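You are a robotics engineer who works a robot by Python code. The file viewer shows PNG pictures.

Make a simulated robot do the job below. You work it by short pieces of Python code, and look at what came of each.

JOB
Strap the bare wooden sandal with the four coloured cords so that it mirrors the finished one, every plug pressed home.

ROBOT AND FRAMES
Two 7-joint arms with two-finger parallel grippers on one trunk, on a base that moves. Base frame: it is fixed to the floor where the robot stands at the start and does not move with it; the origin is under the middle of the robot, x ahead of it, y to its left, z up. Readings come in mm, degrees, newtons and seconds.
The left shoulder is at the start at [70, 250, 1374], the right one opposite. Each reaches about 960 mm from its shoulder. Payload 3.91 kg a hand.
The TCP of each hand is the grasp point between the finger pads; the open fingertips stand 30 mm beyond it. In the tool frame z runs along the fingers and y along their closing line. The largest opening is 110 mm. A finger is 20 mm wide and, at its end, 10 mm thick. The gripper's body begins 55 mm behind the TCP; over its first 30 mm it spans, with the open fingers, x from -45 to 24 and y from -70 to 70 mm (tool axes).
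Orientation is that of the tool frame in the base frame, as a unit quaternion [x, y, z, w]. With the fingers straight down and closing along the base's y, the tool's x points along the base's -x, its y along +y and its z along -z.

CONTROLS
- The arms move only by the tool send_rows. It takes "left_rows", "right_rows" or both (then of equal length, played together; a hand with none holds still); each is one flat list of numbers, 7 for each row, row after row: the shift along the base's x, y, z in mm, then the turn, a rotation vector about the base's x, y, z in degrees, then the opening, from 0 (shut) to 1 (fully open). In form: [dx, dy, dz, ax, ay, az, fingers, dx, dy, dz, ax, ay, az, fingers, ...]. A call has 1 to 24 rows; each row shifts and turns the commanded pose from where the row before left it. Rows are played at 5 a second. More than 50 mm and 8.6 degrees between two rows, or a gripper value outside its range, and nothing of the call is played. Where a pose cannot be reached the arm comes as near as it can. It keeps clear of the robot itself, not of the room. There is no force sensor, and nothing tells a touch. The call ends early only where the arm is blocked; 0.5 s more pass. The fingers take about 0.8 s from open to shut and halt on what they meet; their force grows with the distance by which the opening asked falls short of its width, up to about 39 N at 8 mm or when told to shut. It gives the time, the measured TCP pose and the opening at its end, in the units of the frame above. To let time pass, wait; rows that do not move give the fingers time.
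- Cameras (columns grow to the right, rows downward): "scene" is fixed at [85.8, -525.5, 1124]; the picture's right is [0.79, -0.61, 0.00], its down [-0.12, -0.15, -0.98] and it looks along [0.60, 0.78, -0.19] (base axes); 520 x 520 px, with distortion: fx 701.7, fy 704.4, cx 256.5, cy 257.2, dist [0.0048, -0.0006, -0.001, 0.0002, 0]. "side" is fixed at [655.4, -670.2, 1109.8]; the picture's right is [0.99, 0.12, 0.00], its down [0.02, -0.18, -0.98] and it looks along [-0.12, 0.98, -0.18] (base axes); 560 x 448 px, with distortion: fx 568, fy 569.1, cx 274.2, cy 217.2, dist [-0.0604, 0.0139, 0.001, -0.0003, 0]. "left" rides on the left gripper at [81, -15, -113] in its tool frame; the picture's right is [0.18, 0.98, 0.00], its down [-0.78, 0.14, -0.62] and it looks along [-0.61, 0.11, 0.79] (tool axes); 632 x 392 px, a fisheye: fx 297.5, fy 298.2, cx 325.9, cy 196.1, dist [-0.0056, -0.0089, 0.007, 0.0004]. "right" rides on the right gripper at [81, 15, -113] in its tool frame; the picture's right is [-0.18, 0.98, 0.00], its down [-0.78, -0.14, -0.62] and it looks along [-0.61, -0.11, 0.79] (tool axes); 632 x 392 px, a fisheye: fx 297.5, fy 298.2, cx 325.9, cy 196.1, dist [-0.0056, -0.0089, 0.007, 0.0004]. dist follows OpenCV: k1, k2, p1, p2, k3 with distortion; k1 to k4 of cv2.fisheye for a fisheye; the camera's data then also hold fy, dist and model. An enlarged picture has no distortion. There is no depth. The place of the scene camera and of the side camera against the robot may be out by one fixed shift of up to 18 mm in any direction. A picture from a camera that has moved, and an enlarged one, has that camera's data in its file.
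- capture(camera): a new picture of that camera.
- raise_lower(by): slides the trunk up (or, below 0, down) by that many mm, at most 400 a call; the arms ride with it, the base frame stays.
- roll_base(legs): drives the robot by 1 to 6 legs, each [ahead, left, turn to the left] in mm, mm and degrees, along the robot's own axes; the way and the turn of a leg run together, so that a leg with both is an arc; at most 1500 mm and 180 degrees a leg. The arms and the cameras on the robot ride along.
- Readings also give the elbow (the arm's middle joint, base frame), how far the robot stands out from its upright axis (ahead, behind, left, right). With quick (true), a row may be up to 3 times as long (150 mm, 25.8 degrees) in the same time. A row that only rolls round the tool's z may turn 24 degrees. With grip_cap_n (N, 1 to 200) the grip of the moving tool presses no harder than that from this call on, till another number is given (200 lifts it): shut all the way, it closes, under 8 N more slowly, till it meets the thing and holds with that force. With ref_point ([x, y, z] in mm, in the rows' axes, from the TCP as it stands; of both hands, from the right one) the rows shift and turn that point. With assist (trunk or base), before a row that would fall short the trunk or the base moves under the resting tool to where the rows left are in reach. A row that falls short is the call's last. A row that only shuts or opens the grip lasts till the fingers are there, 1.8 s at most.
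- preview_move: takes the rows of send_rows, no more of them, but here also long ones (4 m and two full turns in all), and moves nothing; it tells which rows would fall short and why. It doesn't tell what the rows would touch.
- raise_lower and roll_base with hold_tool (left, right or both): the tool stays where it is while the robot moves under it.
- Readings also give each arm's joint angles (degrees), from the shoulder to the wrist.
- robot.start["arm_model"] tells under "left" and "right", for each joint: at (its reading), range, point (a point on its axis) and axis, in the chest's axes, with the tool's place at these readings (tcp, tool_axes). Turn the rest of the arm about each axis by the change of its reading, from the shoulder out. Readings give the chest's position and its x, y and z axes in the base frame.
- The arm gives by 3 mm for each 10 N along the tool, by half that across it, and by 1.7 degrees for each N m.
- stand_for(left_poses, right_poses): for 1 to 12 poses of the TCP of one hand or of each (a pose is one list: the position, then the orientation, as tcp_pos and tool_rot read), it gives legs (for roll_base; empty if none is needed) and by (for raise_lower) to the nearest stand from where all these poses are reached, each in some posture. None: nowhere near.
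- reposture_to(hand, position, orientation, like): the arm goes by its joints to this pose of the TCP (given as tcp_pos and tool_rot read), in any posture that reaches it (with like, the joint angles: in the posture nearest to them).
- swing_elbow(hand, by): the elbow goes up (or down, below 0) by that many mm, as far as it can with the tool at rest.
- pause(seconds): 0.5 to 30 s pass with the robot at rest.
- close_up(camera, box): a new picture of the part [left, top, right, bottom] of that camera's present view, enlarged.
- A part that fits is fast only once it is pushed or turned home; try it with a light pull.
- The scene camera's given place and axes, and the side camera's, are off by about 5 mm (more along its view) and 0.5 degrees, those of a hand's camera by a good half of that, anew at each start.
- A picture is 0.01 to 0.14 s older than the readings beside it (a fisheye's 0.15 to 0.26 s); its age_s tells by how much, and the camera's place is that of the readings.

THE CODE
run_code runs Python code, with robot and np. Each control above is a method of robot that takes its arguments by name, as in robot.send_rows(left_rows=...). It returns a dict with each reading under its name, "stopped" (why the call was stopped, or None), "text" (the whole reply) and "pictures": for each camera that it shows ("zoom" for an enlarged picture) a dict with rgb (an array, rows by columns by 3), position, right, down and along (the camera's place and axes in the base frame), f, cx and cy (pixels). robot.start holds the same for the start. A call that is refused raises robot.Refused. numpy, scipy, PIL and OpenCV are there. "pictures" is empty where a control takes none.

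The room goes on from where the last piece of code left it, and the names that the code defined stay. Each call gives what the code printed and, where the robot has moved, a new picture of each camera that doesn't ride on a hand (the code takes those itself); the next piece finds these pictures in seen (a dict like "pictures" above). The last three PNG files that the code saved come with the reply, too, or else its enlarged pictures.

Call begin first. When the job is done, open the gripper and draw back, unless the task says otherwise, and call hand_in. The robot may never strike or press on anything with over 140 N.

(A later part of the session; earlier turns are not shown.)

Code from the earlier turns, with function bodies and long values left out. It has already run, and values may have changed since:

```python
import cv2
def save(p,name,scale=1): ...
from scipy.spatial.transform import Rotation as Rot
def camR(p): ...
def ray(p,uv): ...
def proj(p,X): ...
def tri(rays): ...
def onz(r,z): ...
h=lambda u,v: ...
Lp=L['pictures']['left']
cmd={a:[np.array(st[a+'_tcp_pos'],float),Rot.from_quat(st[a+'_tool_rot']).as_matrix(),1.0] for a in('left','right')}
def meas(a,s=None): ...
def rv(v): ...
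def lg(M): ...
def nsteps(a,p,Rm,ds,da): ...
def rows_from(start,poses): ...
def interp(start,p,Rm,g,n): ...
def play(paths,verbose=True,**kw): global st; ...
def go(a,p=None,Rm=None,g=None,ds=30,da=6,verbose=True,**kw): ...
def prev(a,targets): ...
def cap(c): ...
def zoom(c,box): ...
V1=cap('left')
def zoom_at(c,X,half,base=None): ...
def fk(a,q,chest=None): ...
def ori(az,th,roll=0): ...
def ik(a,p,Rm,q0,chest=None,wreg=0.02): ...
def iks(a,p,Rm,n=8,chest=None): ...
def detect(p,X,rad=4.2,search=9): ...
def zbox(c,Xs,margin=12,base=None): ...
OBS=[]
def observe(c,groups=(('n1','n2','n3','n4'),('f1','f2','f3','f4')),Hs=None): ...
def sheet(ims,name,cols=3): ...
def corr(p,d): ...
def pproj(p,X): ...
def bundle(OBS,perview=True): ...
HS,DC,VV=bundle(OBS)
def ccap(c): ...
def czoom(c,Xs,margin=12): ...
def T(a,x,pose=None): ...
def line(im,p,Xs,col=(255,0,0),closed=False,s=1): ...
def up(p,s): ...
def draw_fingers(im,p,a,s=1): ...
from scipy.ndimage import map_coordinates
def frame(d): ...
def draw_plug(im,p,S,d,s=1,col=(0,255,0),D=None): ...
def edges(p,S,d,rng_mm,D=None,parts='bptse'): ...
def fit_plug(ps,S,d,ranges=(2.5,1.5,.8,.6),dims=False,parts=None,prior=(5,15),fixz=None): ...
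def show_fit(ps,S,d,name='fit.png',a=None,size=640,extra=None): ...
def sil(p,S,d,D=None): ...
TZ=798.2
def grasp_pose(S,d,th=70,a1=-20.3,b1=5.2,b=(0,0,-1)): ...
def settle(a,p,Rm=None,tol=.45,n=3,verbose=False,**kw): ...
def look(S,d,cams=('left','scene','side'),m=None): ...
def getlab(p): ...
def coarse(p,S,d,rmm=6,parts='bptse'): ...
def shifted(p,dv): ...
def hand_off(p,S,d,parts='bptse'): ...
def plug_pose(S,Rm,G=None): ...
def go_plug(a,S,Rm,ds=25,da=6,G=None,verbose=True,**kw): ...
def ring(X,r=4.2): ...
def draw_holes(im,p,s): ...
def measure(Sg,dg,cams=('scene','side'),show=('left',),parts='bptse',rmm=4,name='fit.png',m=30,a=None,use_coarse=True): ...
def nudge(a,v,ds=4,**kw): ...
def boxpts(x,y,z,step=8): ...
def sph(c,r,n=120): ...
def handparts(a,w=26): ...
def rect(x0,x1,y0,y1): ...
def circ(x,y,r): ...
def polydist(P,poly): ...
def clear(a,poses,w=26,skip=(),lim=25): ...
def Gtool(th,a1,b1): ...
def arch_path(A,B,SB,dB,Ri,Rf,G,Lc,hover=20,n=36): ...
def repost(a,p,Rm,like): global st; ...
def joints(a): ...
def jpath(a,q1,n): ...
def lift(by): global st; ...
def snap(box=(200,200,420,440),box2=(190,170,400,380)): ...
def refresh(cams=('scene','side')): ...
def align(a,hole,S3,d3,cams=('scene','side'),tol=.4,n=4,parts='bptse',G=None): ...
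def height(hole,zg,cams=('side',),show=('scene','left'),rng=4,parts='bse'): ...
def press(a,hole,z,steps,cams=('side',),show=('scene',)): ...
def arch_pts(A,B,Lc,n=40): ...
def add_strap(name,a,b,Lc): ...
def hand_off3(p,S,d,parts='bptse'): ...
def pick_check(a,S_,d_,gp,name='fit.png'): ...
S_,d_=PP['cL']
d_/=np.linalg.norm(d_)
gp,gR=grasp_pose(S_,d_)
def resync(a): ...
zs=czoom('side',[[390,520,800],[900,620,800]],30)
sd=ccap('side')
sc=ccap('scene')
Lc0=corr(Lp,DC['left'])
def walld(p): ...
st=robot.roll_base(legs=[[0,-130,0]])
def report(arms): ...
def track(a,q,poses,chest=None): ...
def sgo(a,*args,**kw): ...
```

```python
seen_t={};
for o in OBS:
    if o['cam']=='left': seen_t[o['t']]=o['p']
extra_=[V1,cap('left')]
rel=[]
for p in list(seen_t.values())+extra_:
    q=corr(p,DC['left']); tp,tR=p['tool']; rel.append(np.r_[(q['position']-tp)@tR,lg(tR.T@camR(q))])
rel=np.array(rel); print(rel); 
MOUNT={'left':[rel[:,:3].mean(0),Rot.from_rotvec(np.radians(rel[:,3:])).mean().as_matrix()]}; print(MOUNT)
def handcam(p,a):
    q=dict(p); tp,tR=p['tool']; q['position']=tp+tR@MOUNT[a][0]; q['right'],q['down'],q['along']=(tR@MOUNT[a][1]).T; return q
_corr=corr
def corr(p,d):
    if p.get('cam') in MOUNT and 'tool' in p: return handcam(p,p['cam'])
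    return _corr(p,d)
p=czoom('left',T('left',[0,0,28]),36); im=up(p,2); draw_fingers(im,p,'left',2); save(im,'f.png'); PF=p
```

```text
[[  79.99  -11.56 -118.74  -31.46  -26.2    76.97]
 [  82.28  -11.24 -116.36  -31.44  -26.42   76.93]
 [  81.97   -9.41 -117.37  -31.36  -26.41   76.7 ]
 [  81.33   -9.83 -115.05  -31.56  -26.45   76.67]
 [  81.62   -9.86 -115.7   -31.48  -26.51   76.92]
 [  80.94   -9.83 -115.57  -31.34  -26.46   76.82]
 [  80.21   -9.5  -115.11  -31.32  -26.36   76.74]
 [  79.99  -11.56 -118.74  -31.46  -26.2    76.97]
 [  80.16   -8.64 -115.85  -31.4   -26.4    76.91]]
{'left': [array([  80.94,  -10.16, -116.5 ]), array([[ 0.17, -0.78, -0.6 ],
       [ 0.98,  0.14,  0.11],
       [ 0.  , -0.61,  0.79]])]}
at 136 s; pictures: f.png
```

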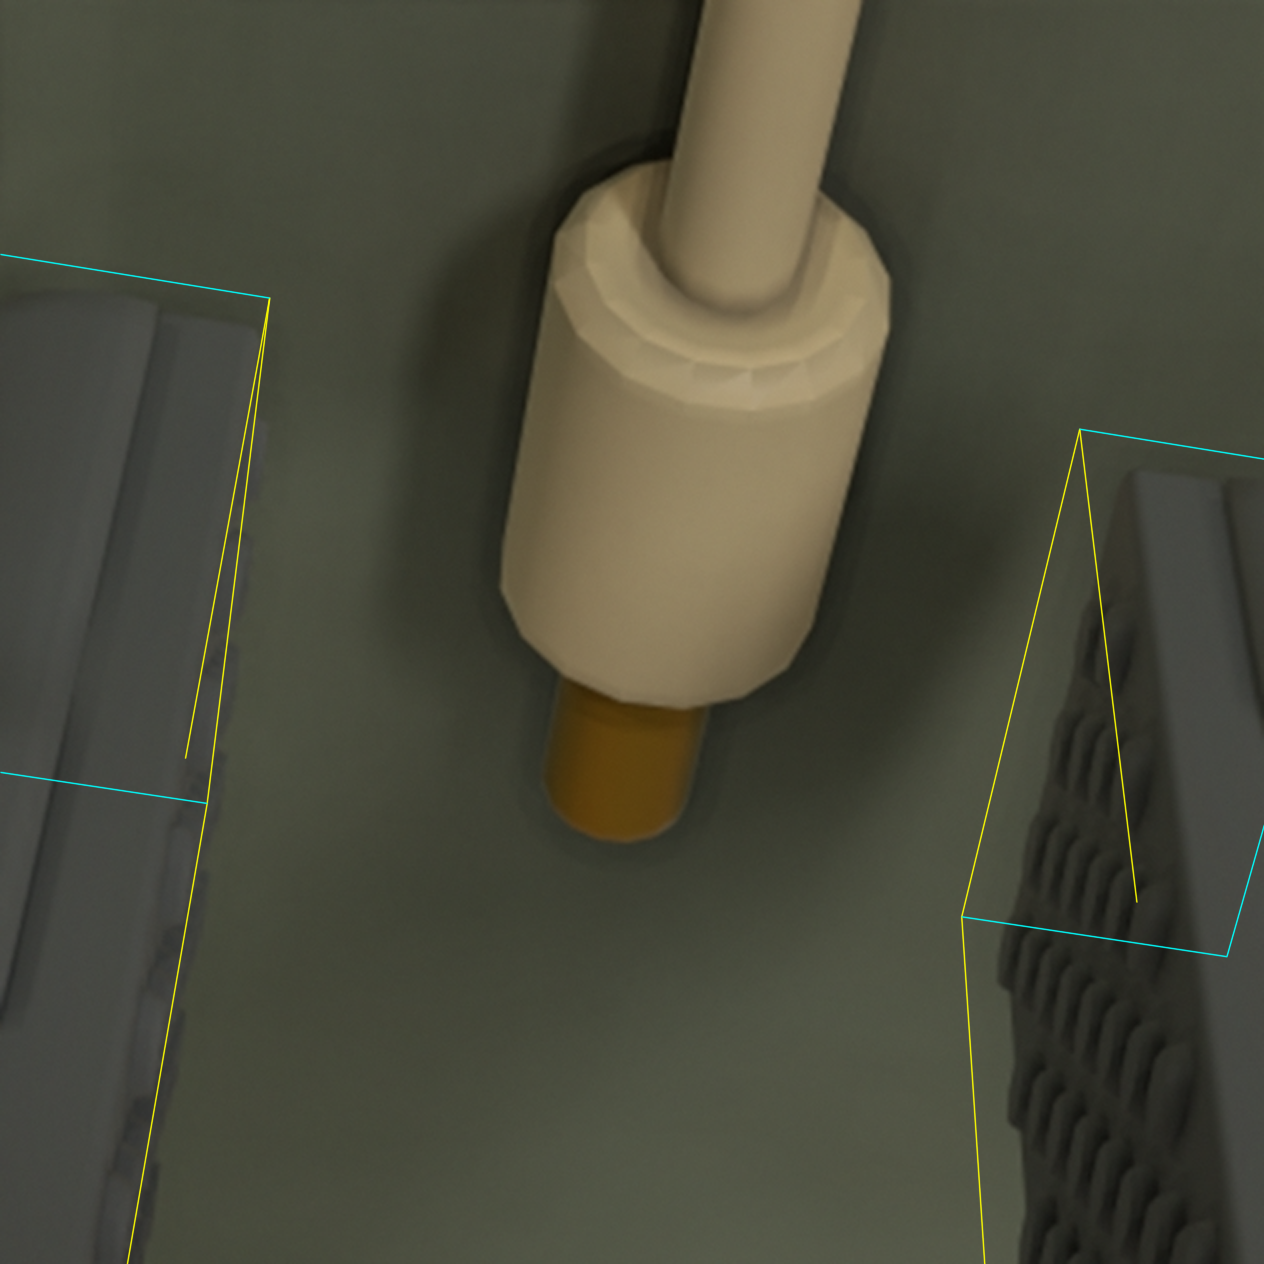

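```python
MOUNT['left'][0]=MOUNT['left'][0]+np.array([0,-.9,0])-0.7*MOUNT['left'][1][:,1]
def tipcloud(w,sg):
    pts=[]
    for z,inset in((14,0),(20,0),(26,0.0),(29.3,.25),(30.4,.9),(30.8,1.8)):
        for x,y in((9.7,1.0),(10.3,4),(10.4,8),(9.8,10),(8.3,11.1)):
            for sx in(1,-1): pts.append([sx*(x-inset*(y>2)),sg*(w/2+y-inset*(y>7)),z])
    return np.array(pts)
def tip_outline(p,a,off):
    w=st[a+'_gripper_width']; tp,tR=meas(a); U=[];N=[]; hulls=[]
    for sg in(1,-1):
        L=tipcloud(w,sg); W=tp+off+L@tR.T; uv=proj(p,W); idx=cv2.convexHull(uv.astype(np.float32),returnPoints=False).ravel()
        hulls.append((np.linalg.norm(W.mean(0)-p['position']),uv,idx,L))
    hulls.sort(key=lambda t:t[0]); sc=p['f']/hulls[0][0]
    for k,(dist,uv,idx,L) in enumerate(hulls):
        c=uv.mean(0)
        for i,j in zip(idx,np.roll(idx,-1)):
            if L[i,2]<15 and L[j,2]<15: continue
            e=uv[j]-uv[i]; l=np.linalg.norm(e)
            if l<1.2*sc: continue
            n=np.array([e[1],-e[0]])/l; n*=np.sign(n@(uv[i]-c))
            m=max(1,int(l/sc/1.5))
            for t in (np.arange(m)+.5)/m:
                q=uv[i]+t*e
                if k and cv2.pointPolygonTest(hulls[0][1][hulls[0][2]].astype(np.float32),tuple(map(float,q)),False)>0: continue
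                U.append(q);N.append(n)
    return np.array(U),np.array(N),sc
def tip_score(p,a,off,r):
    lab=getlab(p); g=cv2.GaussianBlur(lab,(0,0),1.2)*np.float32([.7,1,1]); gx=cv2.Sobel(g,cv2.CV_32F,1,0)/8; gy=cv2.Sobel(g,cv2.CV_32F,0,1)/8
    U,N,sc=tip_outline(p,a,off); R_=int(r*sc); du=np.arange(-R_,R_+1); Hh,W=lab.shape[:2]; score=0
    for (u,v),n in zip(U,N):
        xs=np.clip(int(round(u))+du,0,W-1); ys=np.clip(int(round(v))+du,0,Hh-1)
        score=score+np.sqrt(np.minimum(np.linalg.norm(gx[np.ix_(ys,xs)]*n[0]+gy[np.ix_(ys,xs)]*n[1],axis=2),1.2))
    return score/len(U),R_,sc
def pick_check(a,S_,d_,gp,name='fit.png',cams=('scene','side')):
    ps=look(S_,d_,cams=(a,)+tuple(cams),m=34); o,al,v,S2,d2=hand_off3(ps[0],S_,d_)
    ts=np.arange(-6,6.01,.2); tot=0*ts; bests=[]
    for p in ps[1:]:
        score,R_,sc=tip_score(p,a,o,8); X=T(a,[0,0,28])+o; base=proj(p,X)
        sm=cv2.dilate(score.astype(np.float32),np.ones((5,5),np.uint8))
        vals=np.array([map_coordinates(sm,(proj(p,X+t*v)-base)[::-1,None]+R_,order=1)[0] for t in ts]); tot+=vals; bests.append((round(ts[vals.argmax()],1),round(float(vals.max()),2),round(float(score.max()),2)))
    t=ts[tot.argmax()]; oo=o+t*v; e=meas(a)[0]+oo-gp
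    print('reading off',oo,'along',round(t,1),bests,'size says',round(al,1),'| true - wanted',e)
    ims=[]
    for k,p in enumerate(ps):
        s=640/p['rgb'].shape[1]; im=up(p,s); draw_plug(im,p,S2 if k==0 else S_,d_,s)
        if k==0: draw_fingers(im,p,a,s)
        else:
            for u,w_ in (tip_outline(p,a,oo)[0]+.5)*s-.5: cv2.circle(im,(int(u*16),int(w_*16)),22,(0,255,255),-1,cv2.LINE_AA,4)
        ims.append(im)
    sheet(ims,name); return e
e=pick_check('left',S_,d_,gp)
```

```text
fit S [621.22 163.27 807.26] d [-0.35  0.94 -0.06] n [47] inl 47 med 0.05 
reading off [-0.24 -0.45 -1.25] along 0.6 [(np.float64(4.0), 0.64, 0.9), (np.float64(-0.6), 0.62, 0.66)] size says 3.3 | true - wanted [ 1.22 -1.44 14.37]
at 136 s; pictures: fit.png
```

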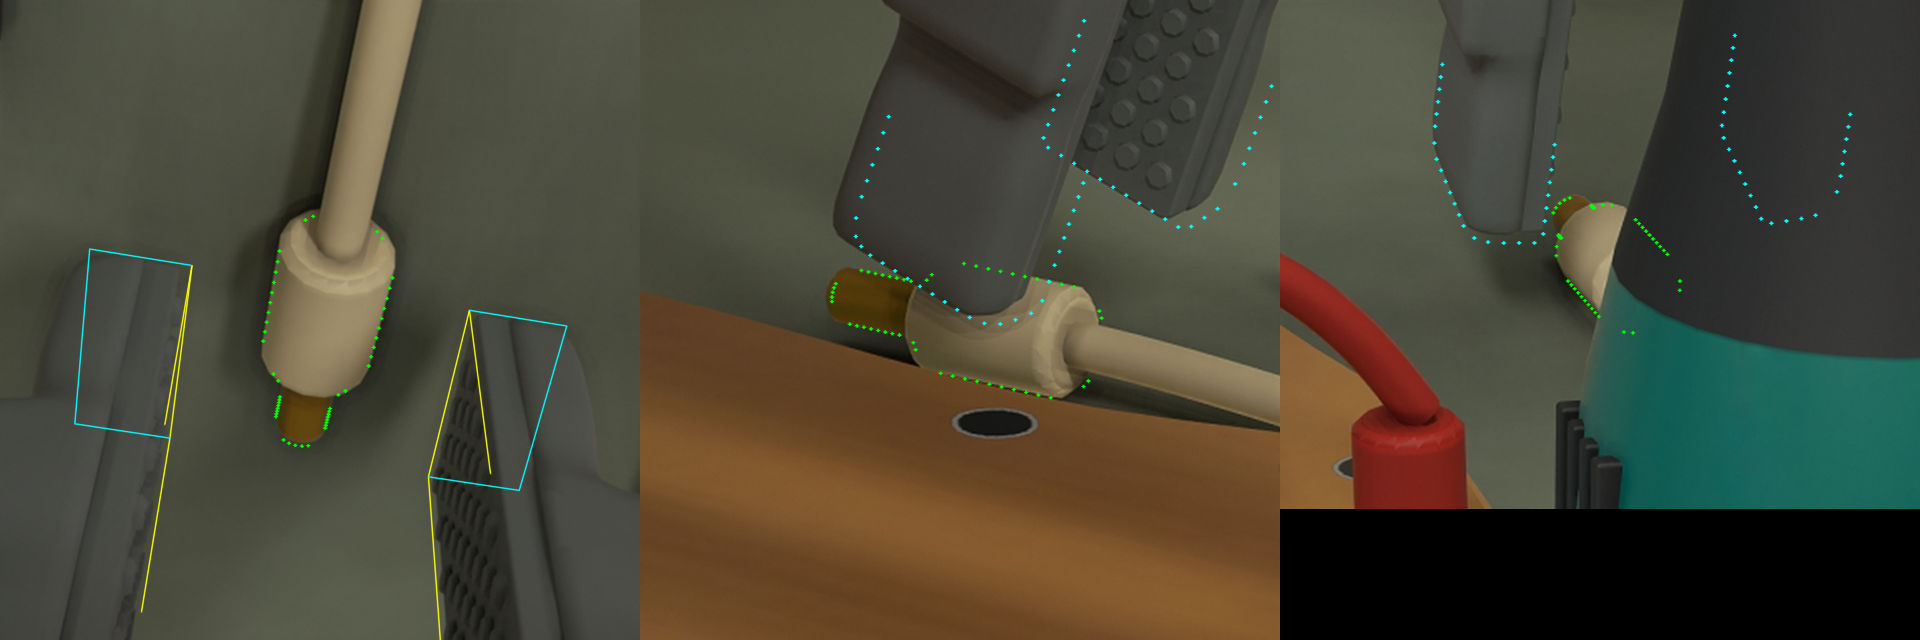

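```python
MOUNT['left'][0]=MOUNT['left'][0]+0.7*MOUNT['left'][1][:,1]
def pick_check(a,S_,d_,gp,name='fit.png',cams=('scene','side'),wts=(1,.6)):
    ps=look(S_,d_,cams=(a,)+tuple(cams),m=34); o,al,v,S2,d2=hand_off3(ps[0],S_,d_)
    _,e1,e2=frame(v); g=np.array(np.meshgrid(np.arange(-7,7.01,.25),np.arange(-2.5,2.51,.25),np.arange(-2.5,2.51,.25))).reshape(3,-1).T
    dv=g@np.array([v,e1,e2]); tot=-0.03*(g[:,1]**2+g[:,2]**2)-.002*(g[:,0]-al+2)**2
    for p,w in zip(ps[1:],wts):
        score,R_,sc=tip_score(p,a,o,9); X=T(a,[0,0,28])+o; base=proj(p,X)
        tot=tot+w*map_coordinates(score,(proj(p,X+dv)-base).T[::-1]+R_,order=1)
    k=tot.argmax(); oo=o+dv[k]; e=meas(a)[0]+oo-gp
    print('reading off',oo,'grid',g[k],'size says',round(al,1),'| true - wanted',e)
    ims=[]
    for k,p in enumerate(ps):
        s=640/p['rgb'].shape[1]; im=up(p,s); draw_plug(im,p,S2 if k==0 else S_,d_,s)
        if k==0: draw_fingers(im,p,a,s)
        else:
            for u,w_ in (tip_outline(p,a,oo)[0]+.5)*s-.5: cv2.circle(im,(int(u*16),int(w_*16)),22,(0,255,255),-1,cv2.LINE_AA,4)
        ims.append(im)
    if name: sheet(ims,name)
    return e,ims
ps=look(S_,d_,cams=('scene',)); S2,_=fit_plug(ps,S_,d_,ranges=(1.2,.8,.5),prior=(.7,1),fixz=TZ+6); S_=S_+d_*((S2-S_)@d_); gp,gR=grasp_pose(S_,d_); print(S_)
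e,i1=pick_check('left',S_,d_,gp,None)
nudge('left',-e+[0,0,2],ds=4)
e,i2=pick_check('left',S_,d_,gp,None); sheet(i1+i2,'fit.png')
```

```text
fit S [619.95 165.3  804.23] d [-0.34  0.94 -0.  ] n [41] inl 39 med 0.01 
[619.91 165.29 804.2 ]
fit S [621.07 163.43 808.  ] d [-0.35  0.94 -0.06] n [47] inl 47 med 0.06 
reading off [-0.45  2.09 -1.04] grid [ 2.25  0.75 -2.  ] size says 4.1 | true - wanted [ 1.23  0.49 14.58]
left t 137.1 tcp [626.1 143.  835.5] err [-0.02 -1.11  2.  ] rot err [-0.03 -0.27  0.04] w 27.8 J [44, 23, -63, 61, -141, 91, -36] elb [338, 264, 1124] wall 282
fit S [618.93 162.54 807.62] d [-0.35  0.94 -0.06] n [45] inl 44 med 0.04 
reading off [ 0.94  2.2  -0.76] grid [ 1.75 -0.25 -1.75] size says 3.8 | true - wanted [-0.08 -0.01  3.66]
at 137 s; pictures: scene, side, fit.png
```

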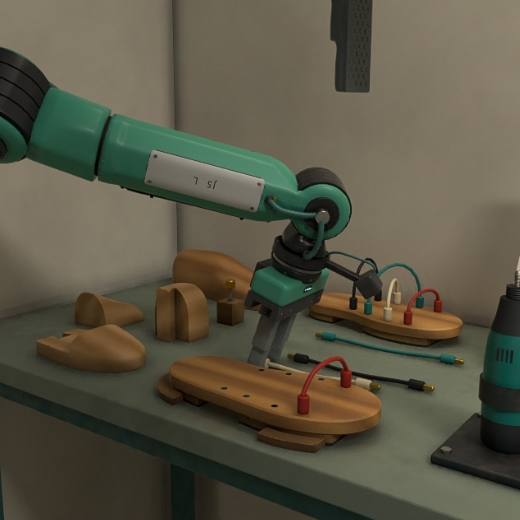

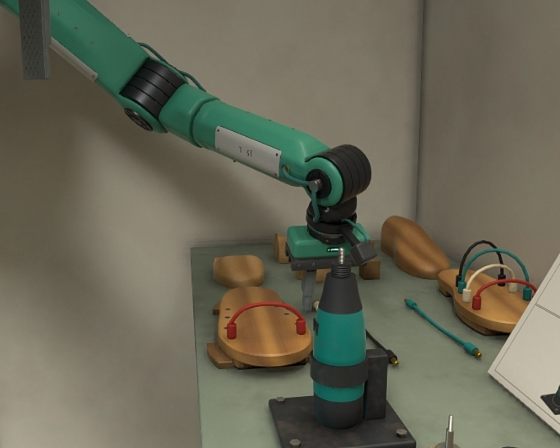

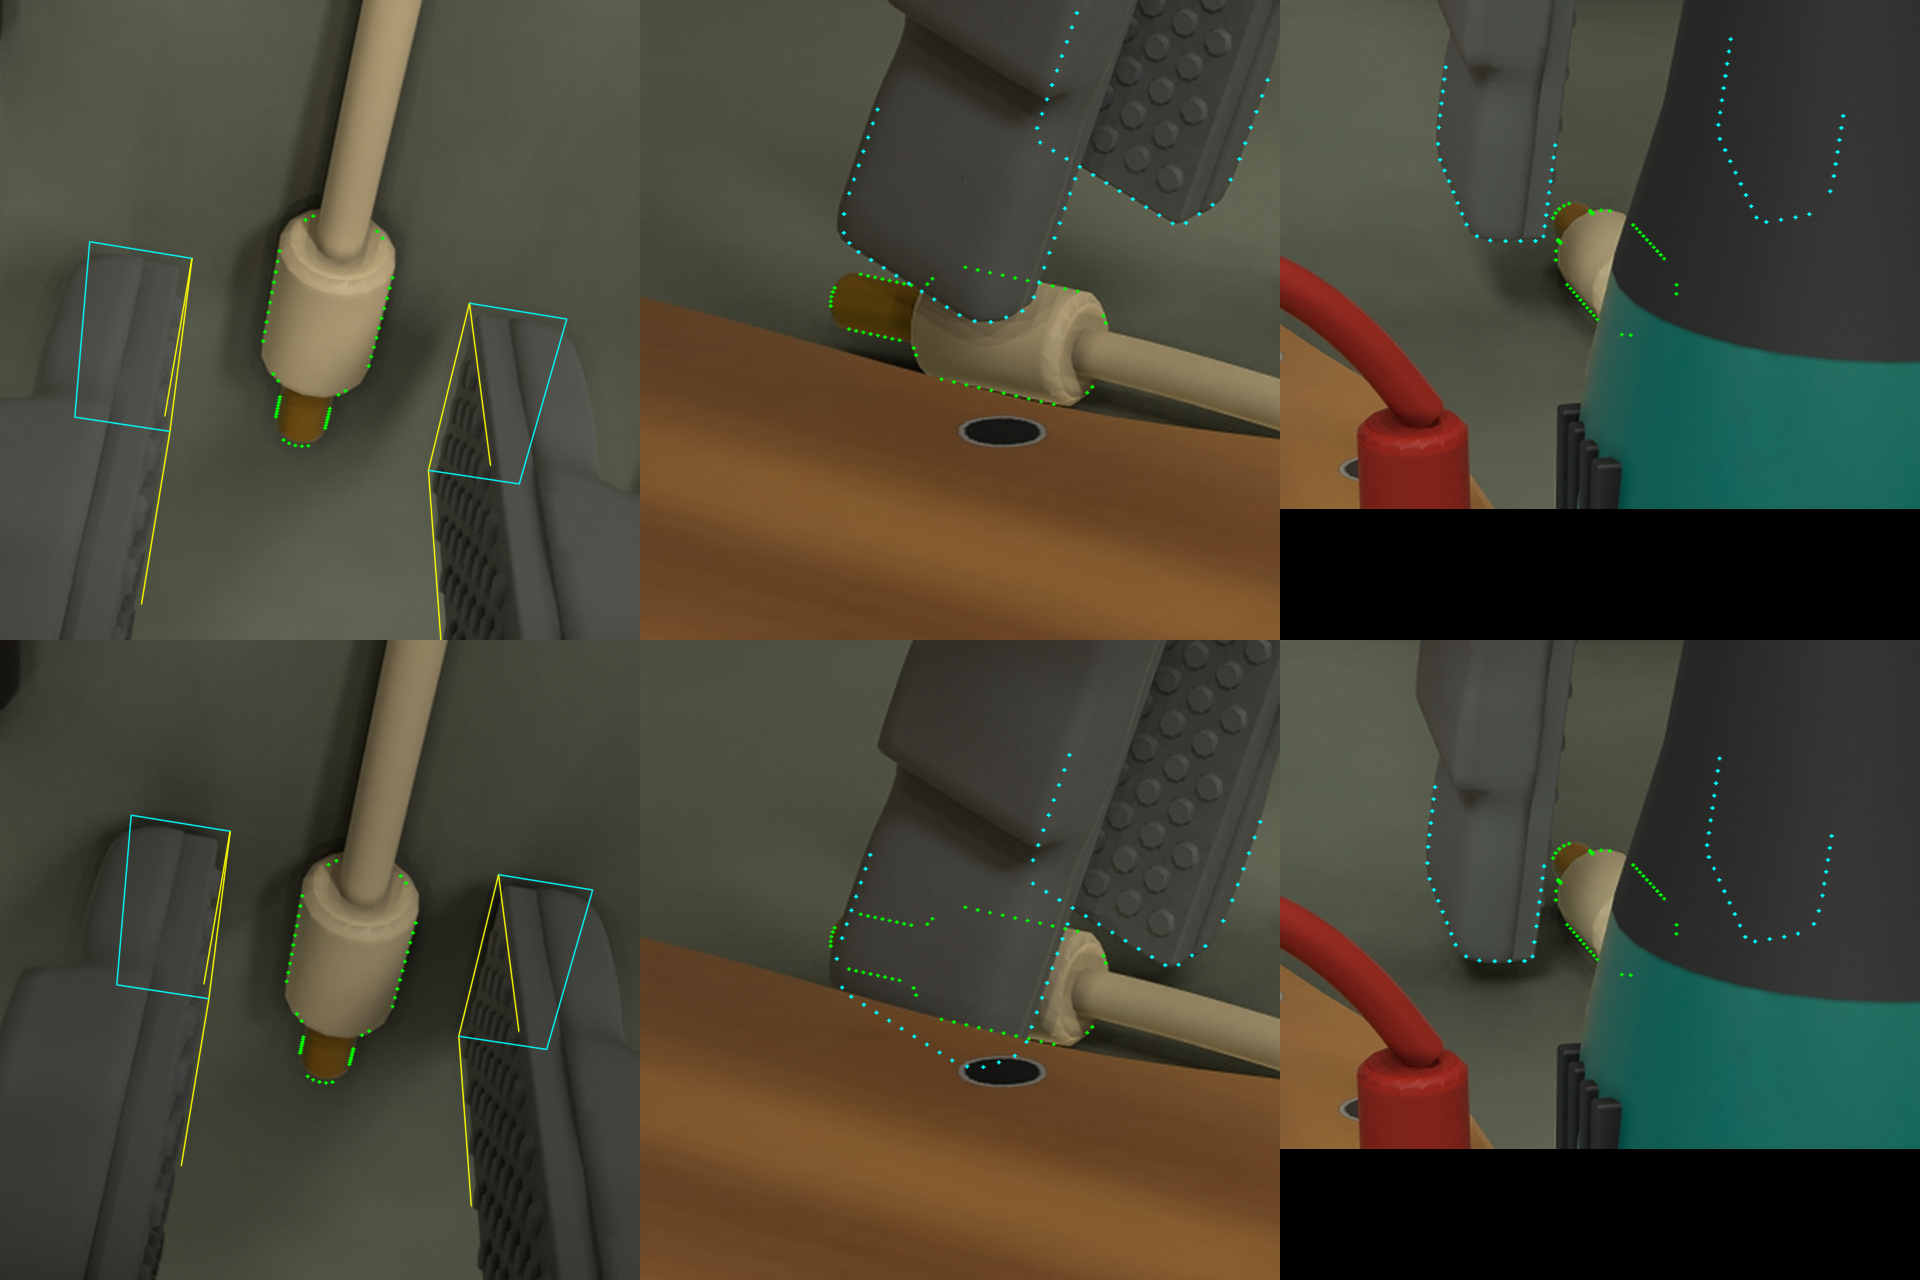

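```python
MOUNT['left'][0]=MOUNT['left'][0]+1.5*MOUNT['left'][1][:,1]
nudge('left',np.array([0,0,-3.8])-0.4*d_,ds=2)
e,i1=pick_check('left',S_,d_,gp,None)
if np.abs(e).max()>1.2:
    nudge('left',-e,ds=2); e,i1=pick_check('left',S_,d_,gp,None)
go('left',g=0.)
G1=Gtool(70,-20.3,5.2); GT=G1
nudge('left',[0,0,20],ds=6)
sheet(i1+[up(p,640/p['rgb'].shape[1]) for p in look(S_+[0,0,20],d_)],'fit.png')
```

```text
left t 137.6 tcp [625.6 144.1 832.5] err [-0.65  0.37  2.8 ] rot err [-0.03 -0.27  0.04] w 27.8 J [44, 23, -63, 60, -141, 90, -36] elb [340, 263, 1126] wall 283
fit S [619.36 163.04 808.81] d [-0.34  0.94  0.01] n [45] inl 45 med 0.06 
reading off [ 1.5   0.7  -1.53] grid [ 1.    0.25 -1.25] size says 4.3 | true - wanted [-0.03 -0.41 -0.11]
left t 138.2 tcp [626.8 143.5 832.5] err [ 0.55 -0.23  2.8 ] rot err [-0.02  0.16 -0.05] w 10.7 J [44, 23, -63, 60, -141, 90, -36] elb [342, 260, 1123] wall 286
left t 139.5 tcp [625.4 143.4 850. ] err [-0.85 -0.33  0.3 ] rot err [ 0.07  0.1  -0.07] w 10.6 J [45, 24, -63, 64, -140, 93, -35] elb [340, 269, 1131] wall 277
at 140 s; pictures: scene, side, fit.png
```

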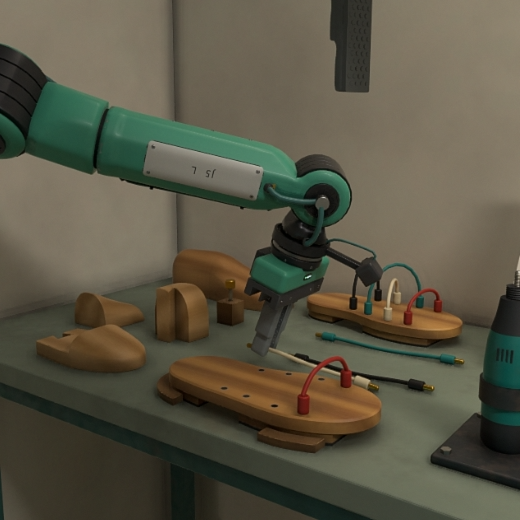

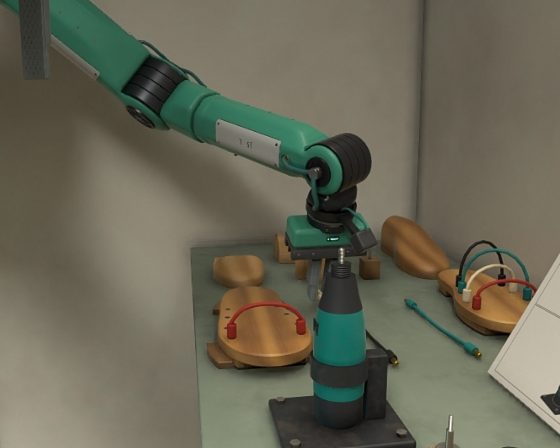

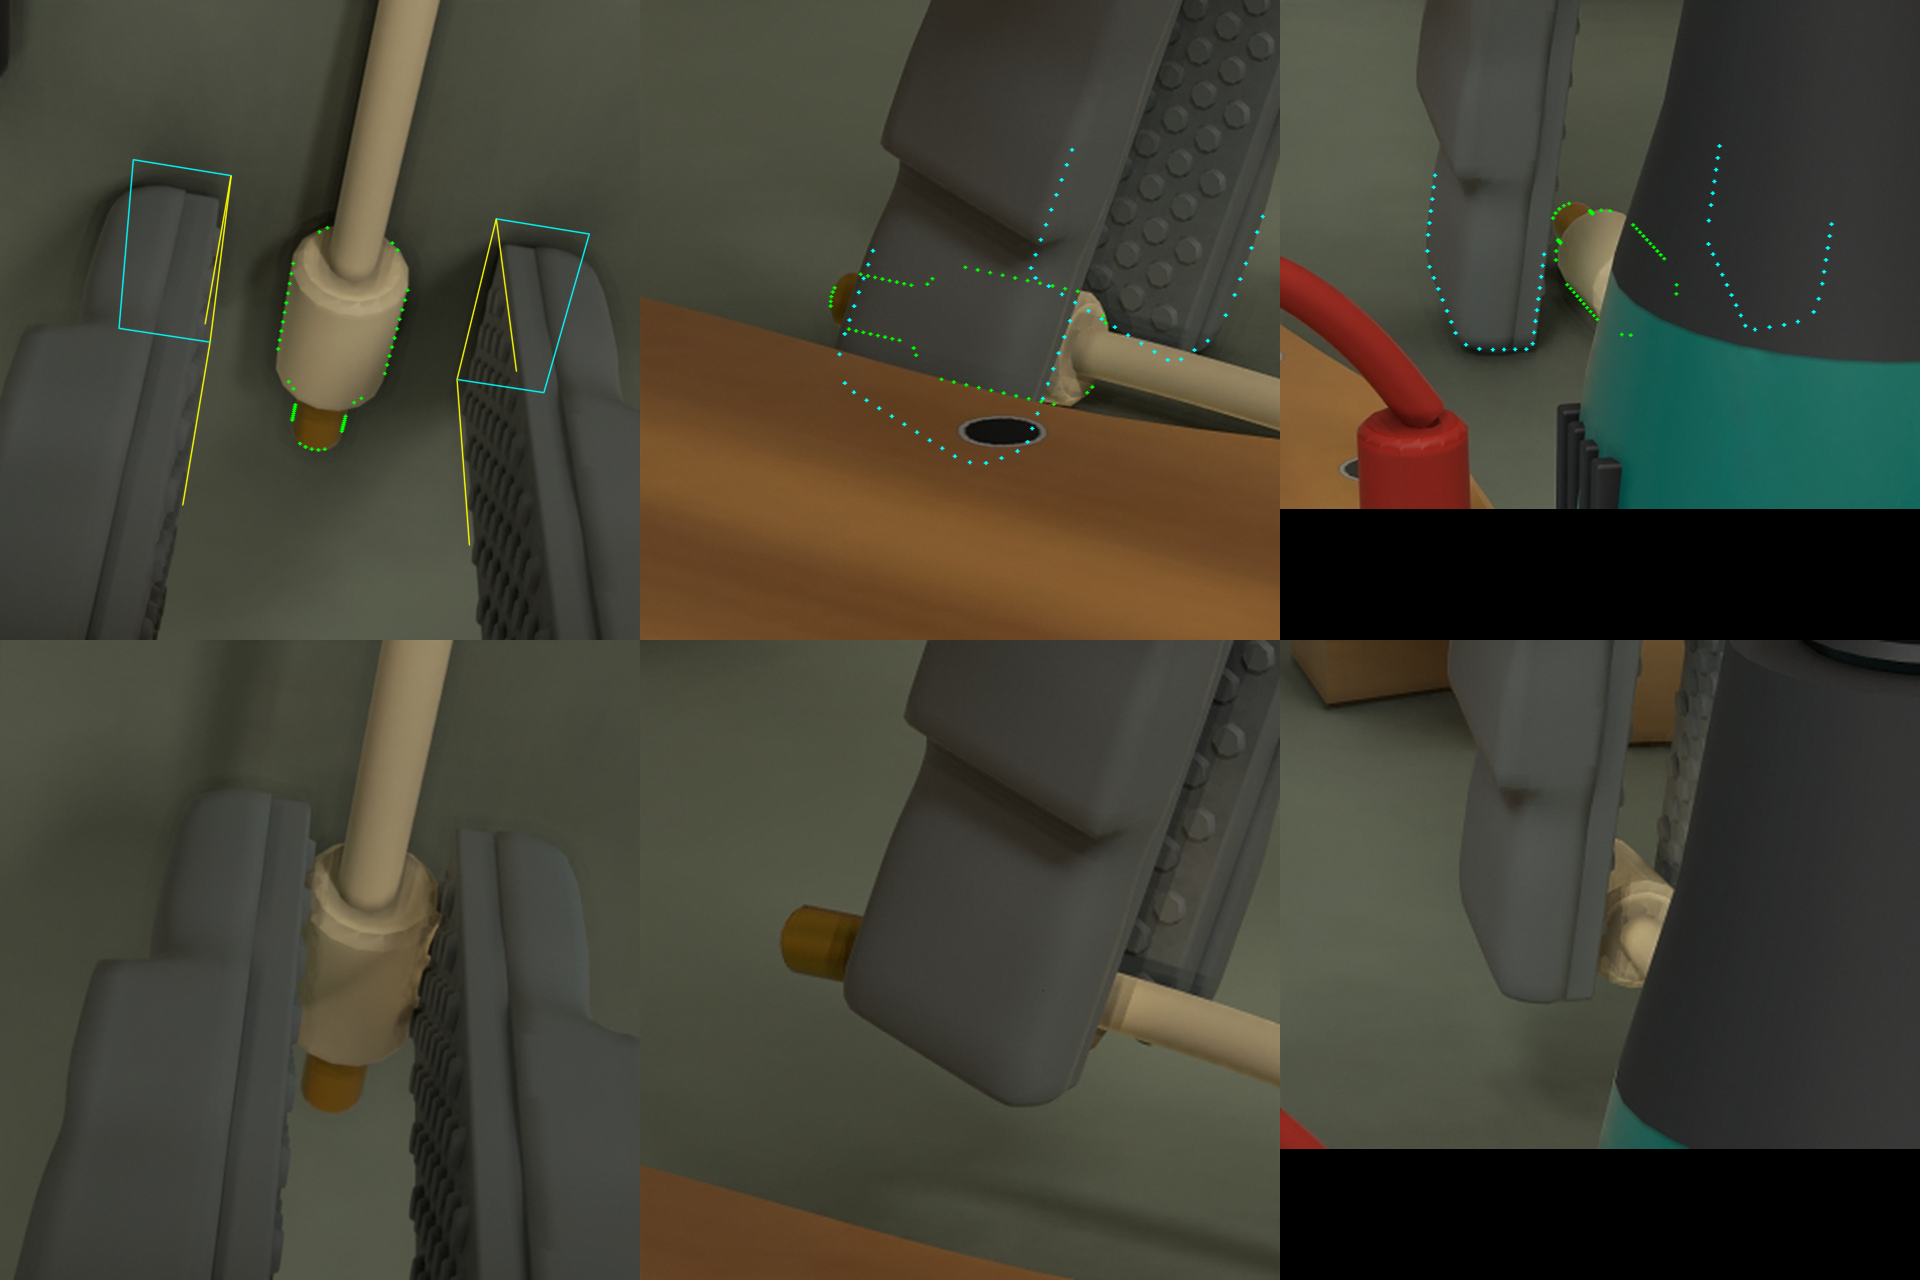

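```python
sgo('left',cmd['left'][0]+[0,-15,120],ds=15)
go_plug('left',[610,110,940],ori(-80,25),da=5)
Rup=ori(-90,70)
def lean(az,ang): return rv(ang*np.array([-np.sin(np.radians(az)),np.cos(np.radians(az)),0]))
go_plug('left',[605,70,930],lean(173,25)@Rup,da=5)
st=robot.pause(seconds=5); a1=snap((180,160,440,420),(170,150,400,380))
go_plug('left',[603,45,885],Rup,da=5)
st=robot.pause(seconds=5); a2=snap((180,160,440,420),(170,150,400,380))
st=robot.pause(seconds=10); a3=snap((180,160,440,420),(170,150,400,380))
sheet([a1[0],a2[0],a3[0],a1[1],a2[1],a3[1]],'s.png')
```

```text
left t 141.7 tcp [626.2 127.6 971. ] err [-0.05 -1.13  1.3 ] rot err [-0.03 -0.25 -0.12] w 10.6 J [54, 30, -67, 79, -130, 104, -28] elb [364, 306, 1182] wall 248
left t 144.8 tcp [608.7 114.3 973.6] err [-0.62  0.44 -0.49] rot err [-0.31 -0.2   0.09] w 10.6 J [39, 43, -49, 90, -106, 73, -50] elb [271, 378, 1158] wall 154
left t 147.7 tcp [596.4  95.9 948.3] err [ 0.04 -2.04  0.35] rot err [-0.18  0.09  0.23] w 10.6 J [21, 34, -27, 72, -63, 69, -120] elb [208, 335, 1073] wall 179
left t 154.2 tcp [602.2  71.9 904.9] err [-0.8   0.02 -1.43] rot err [-0.01  0.12  0.31] w 10.6 J [28, 30, -36, 62, -66, 73, -100] elb [250, 314, 1084] wall 210
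at 169 s; pictures: scene, side, s.png
```

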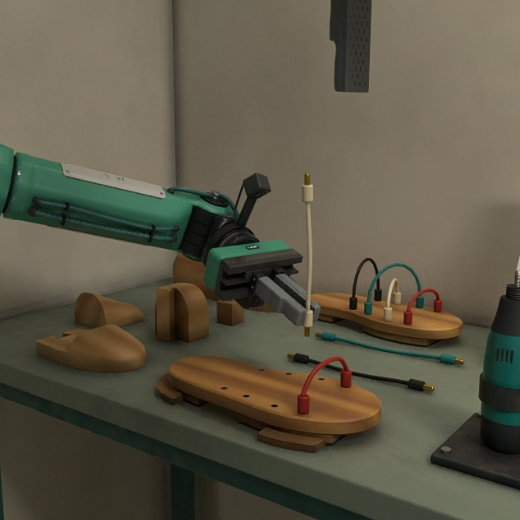

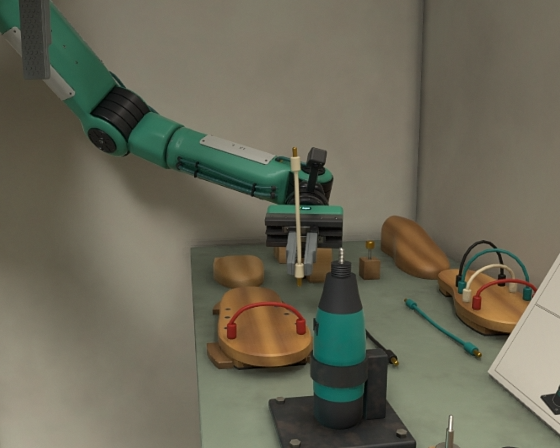

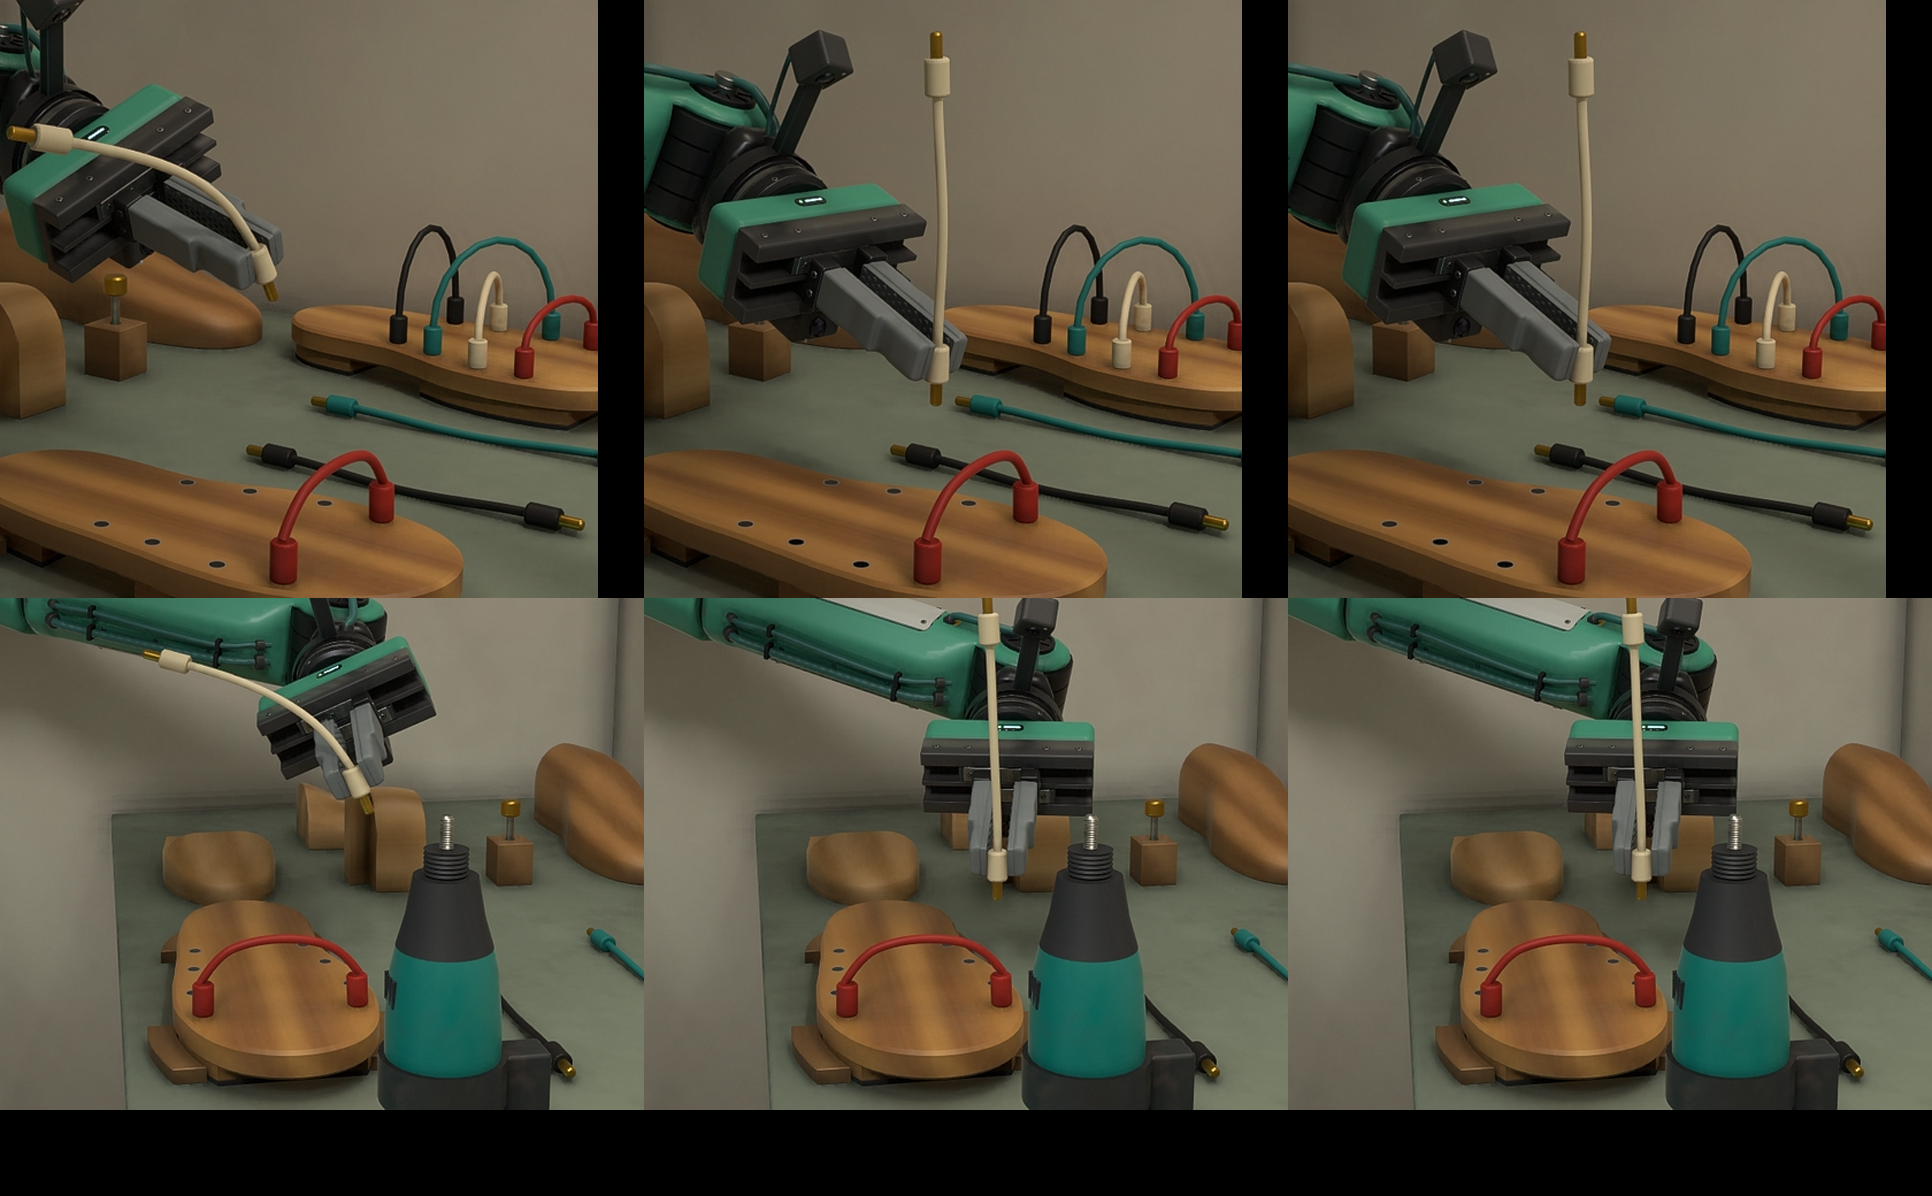

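```python
_hp=handparts
def handparts(a,w=26):
    d=_hp(a,w); d['box']=boxpts((-48,-25),(-22,22),(-98,-57)); d['cam']=sph([86,(-1 if a=='left' else 1)*13,-125],21); return d
clear('left',[plug_pose(HS['f2'],Rup)],w=26)
go_plug('left',HS['f2']+[0,0,26],Rup,ds=10)
refresh()
p,Rm=meas('left'); S3,d3,i0=measure(p+Rm@GT[0],Rm@GT[1],name=None,rmm=5); print('rel',S3-HS['f2'])
S3,d3,i1=align('left','f2',S3,d3)
sheet(i0+i1,'fit.png')
```

```text
clearances [(('tips', 'sandal'), (1.4, 0)), (('fing', 'sandal'), (10.9, 0)), (('box', 'sandal'), (11.4, 0)), (('box', 'cords'), (13.2, 0)), (('body', 'sandal'), (14.9, 0)), (('box', 'cradle2'), (17.9, 0)), (('tips', 'f1'), (22.0, 0)), (('tips', 'red'), (24.4, 0)), (('box', 'table'), (24.5, 0))]
left t 170.6 tcp [600.7  48.8 875. ] err [-1.43 -0.46  0.73] rot err [0.1  0.01 0.29] w 10.6 J [28, 27, -37, 57, -67, 72, -104] elb [255, 292, 1073] wall 233
sandal shift [ 0.67 -0.16  0.27] n [('sc', 'n2'), ('sc', 'n3'), ('sc', 'n4'), ('sc', 'f2'), ('sc', 'f3'), ('sc', 'f4'), ('si', 'n3'), ('si', 'n4'), ('si', 'f3')] rms 0.02
fit S [601.07  23.73 851.59] d [-0.    0.01 -1.  ] n [35, 42] inl 66 med 0.04 
rel [-1.06  1.36 24.65]
fit S [603.55  21.12 841.54] d [ 0.    0.02 -1.  ] n [37, 36] inl 64 med 0.04 
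  tip rel [ 1.44 -1.07  2.61]
fit S [602.04  21.86 841.2 ] d [ 0.    0.01 -1.  ] n [35, 38] inl 67 med 0.03 
  tip rel [-0.06 -0.35  2.27]
at 173 s; pictures: scene, side, fit.png
```

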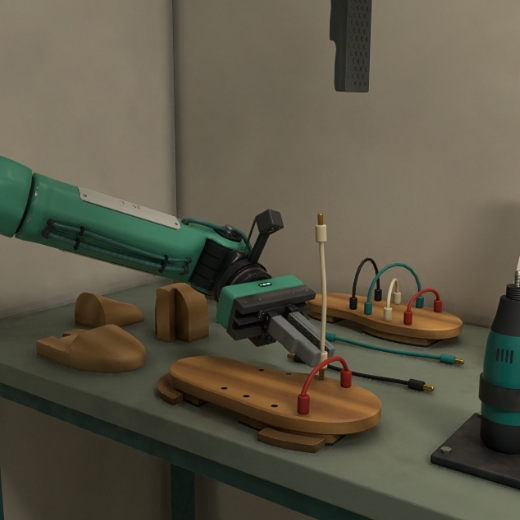

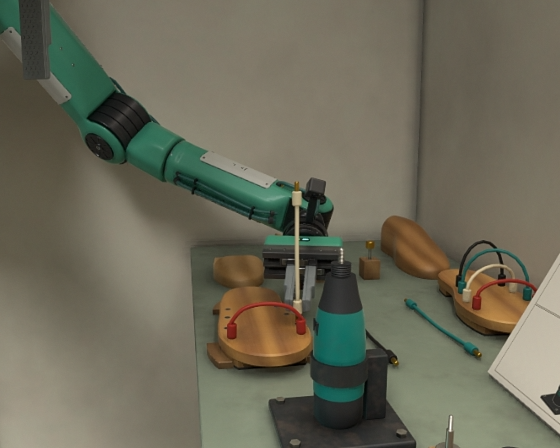

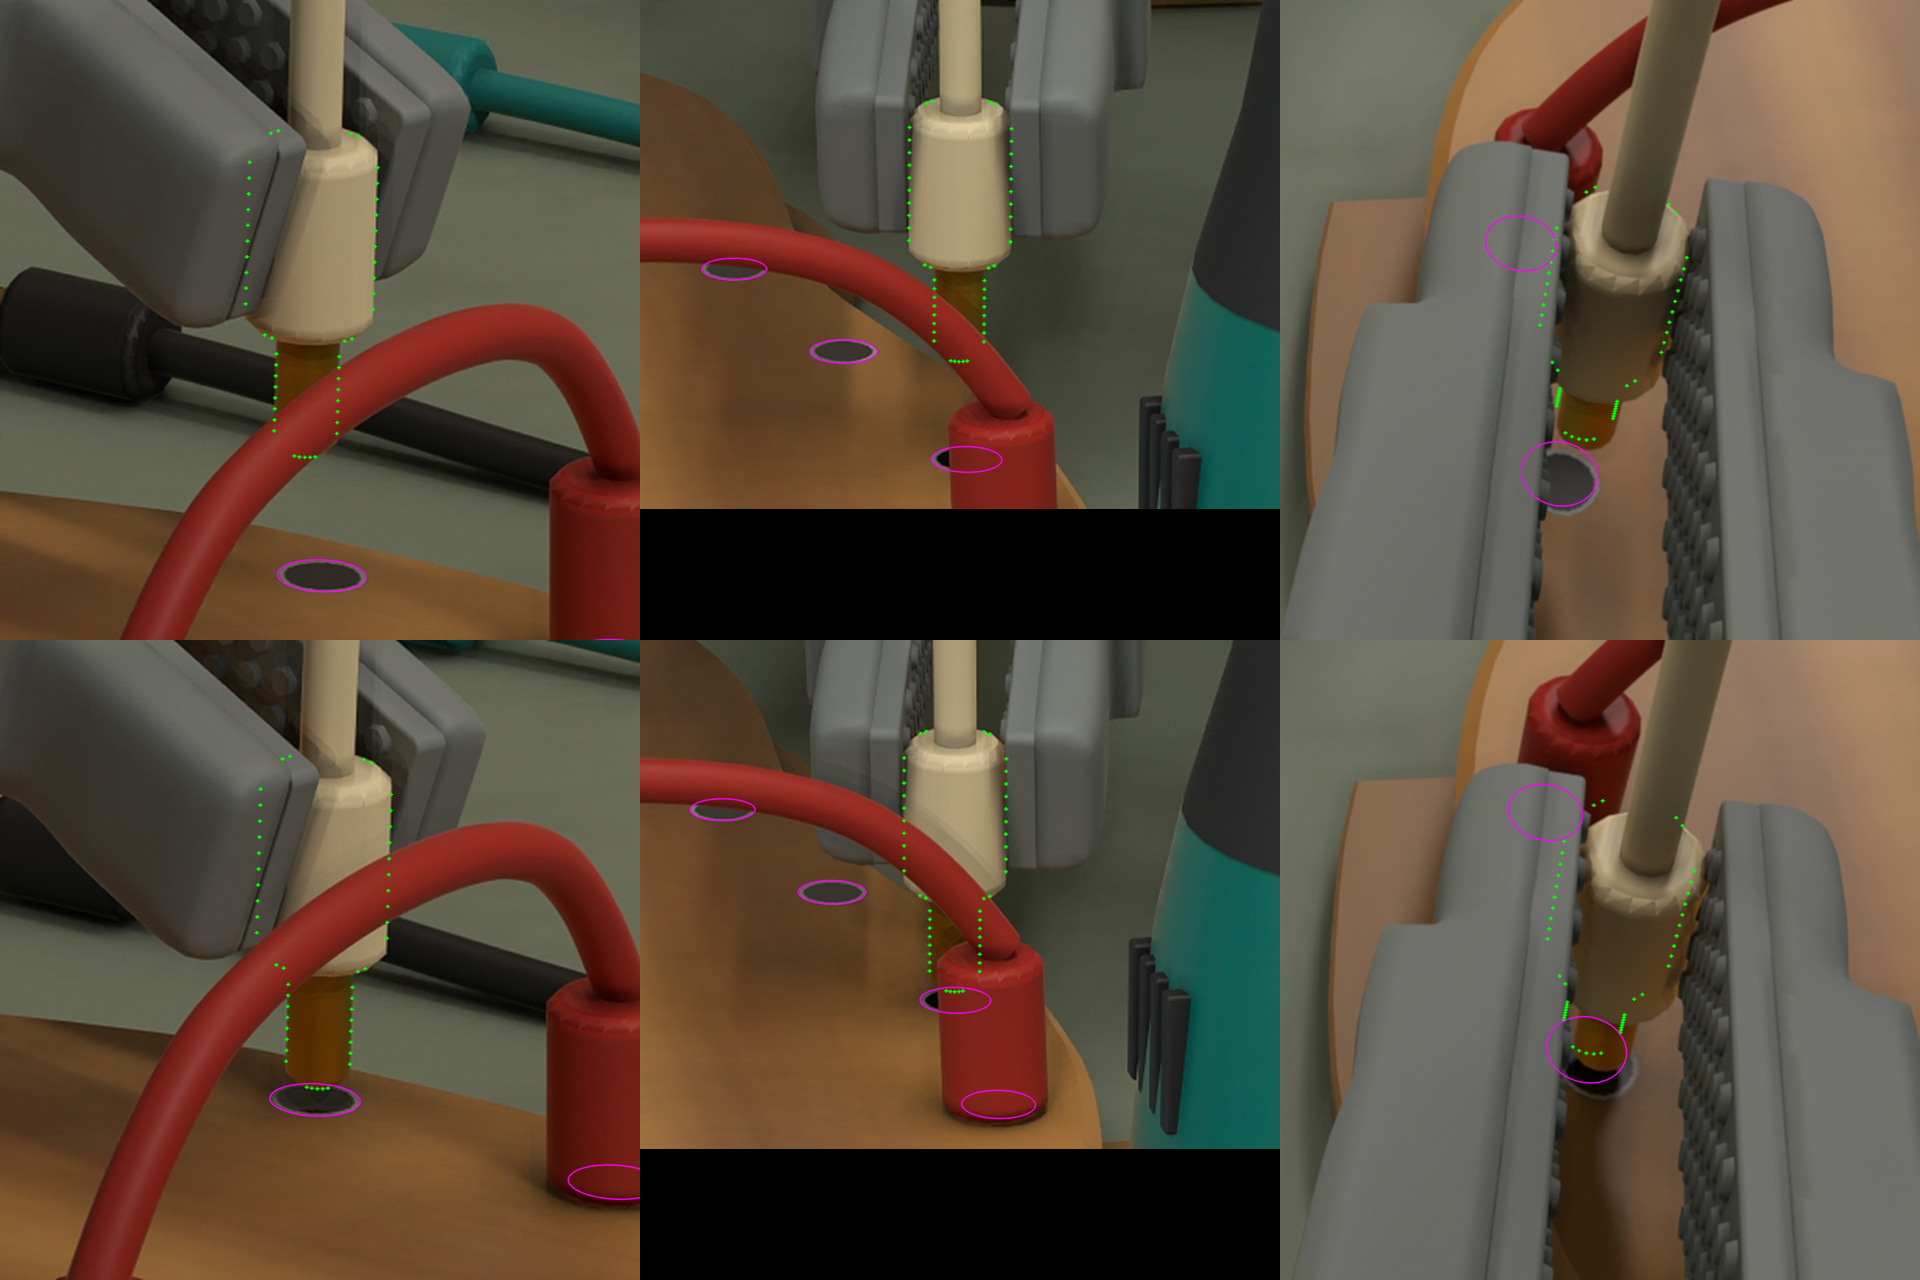

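```python
zz_,i1=press('left','f2',14.3,[5],cams=('scene',),show=('side','left'))
if zz_<11.3:
    zz_,i2=press('left','f2',zz_,[5,4,3],cams=('scene',),show=('side','left')); i1+=i2
sheet(i1,'fit.png')
```

```text
fit S [602.7   21.91 837.04] d [-0.   -0.01 -1.  ] n [17] inl 15 med 0.04 
  pushed 5 went 4.17 rel [ 0.54 -0.51 10.13] lag [-0.28 -1.74  2.09] w 10.6
fit S [602.72  21.85 832.32] d [ 0.01 -0.02 -1.  ] n [18] inl 14 med 0.07 
  pushed 5 went 4.73 rel [ 0.57 -0.54  5.4 ] lag [ 0.62 -1.94  1.09] w 10.6
fit S [602.64  21.92 830.99] d [ 0.   -0.01 -1.  ] n [17] inl 16 med 0.04 
  pushed 4 went 1.34 rel [ 0.49 -0.47  4.06] lag [ 0.62 -1.14  4.09] w 10.6
fit S [602.51  21.92 825.23] d [-0.18 -0.18 -0.97] n [20] inl 20 med 0.04 
  pushed 3 went 5.79 rel [ 0.43 -0.4  -1.73] lag [ 0.62 -1.44  3.29] w 10.6
at 176 s; pictures: scene, side, fit.png
```

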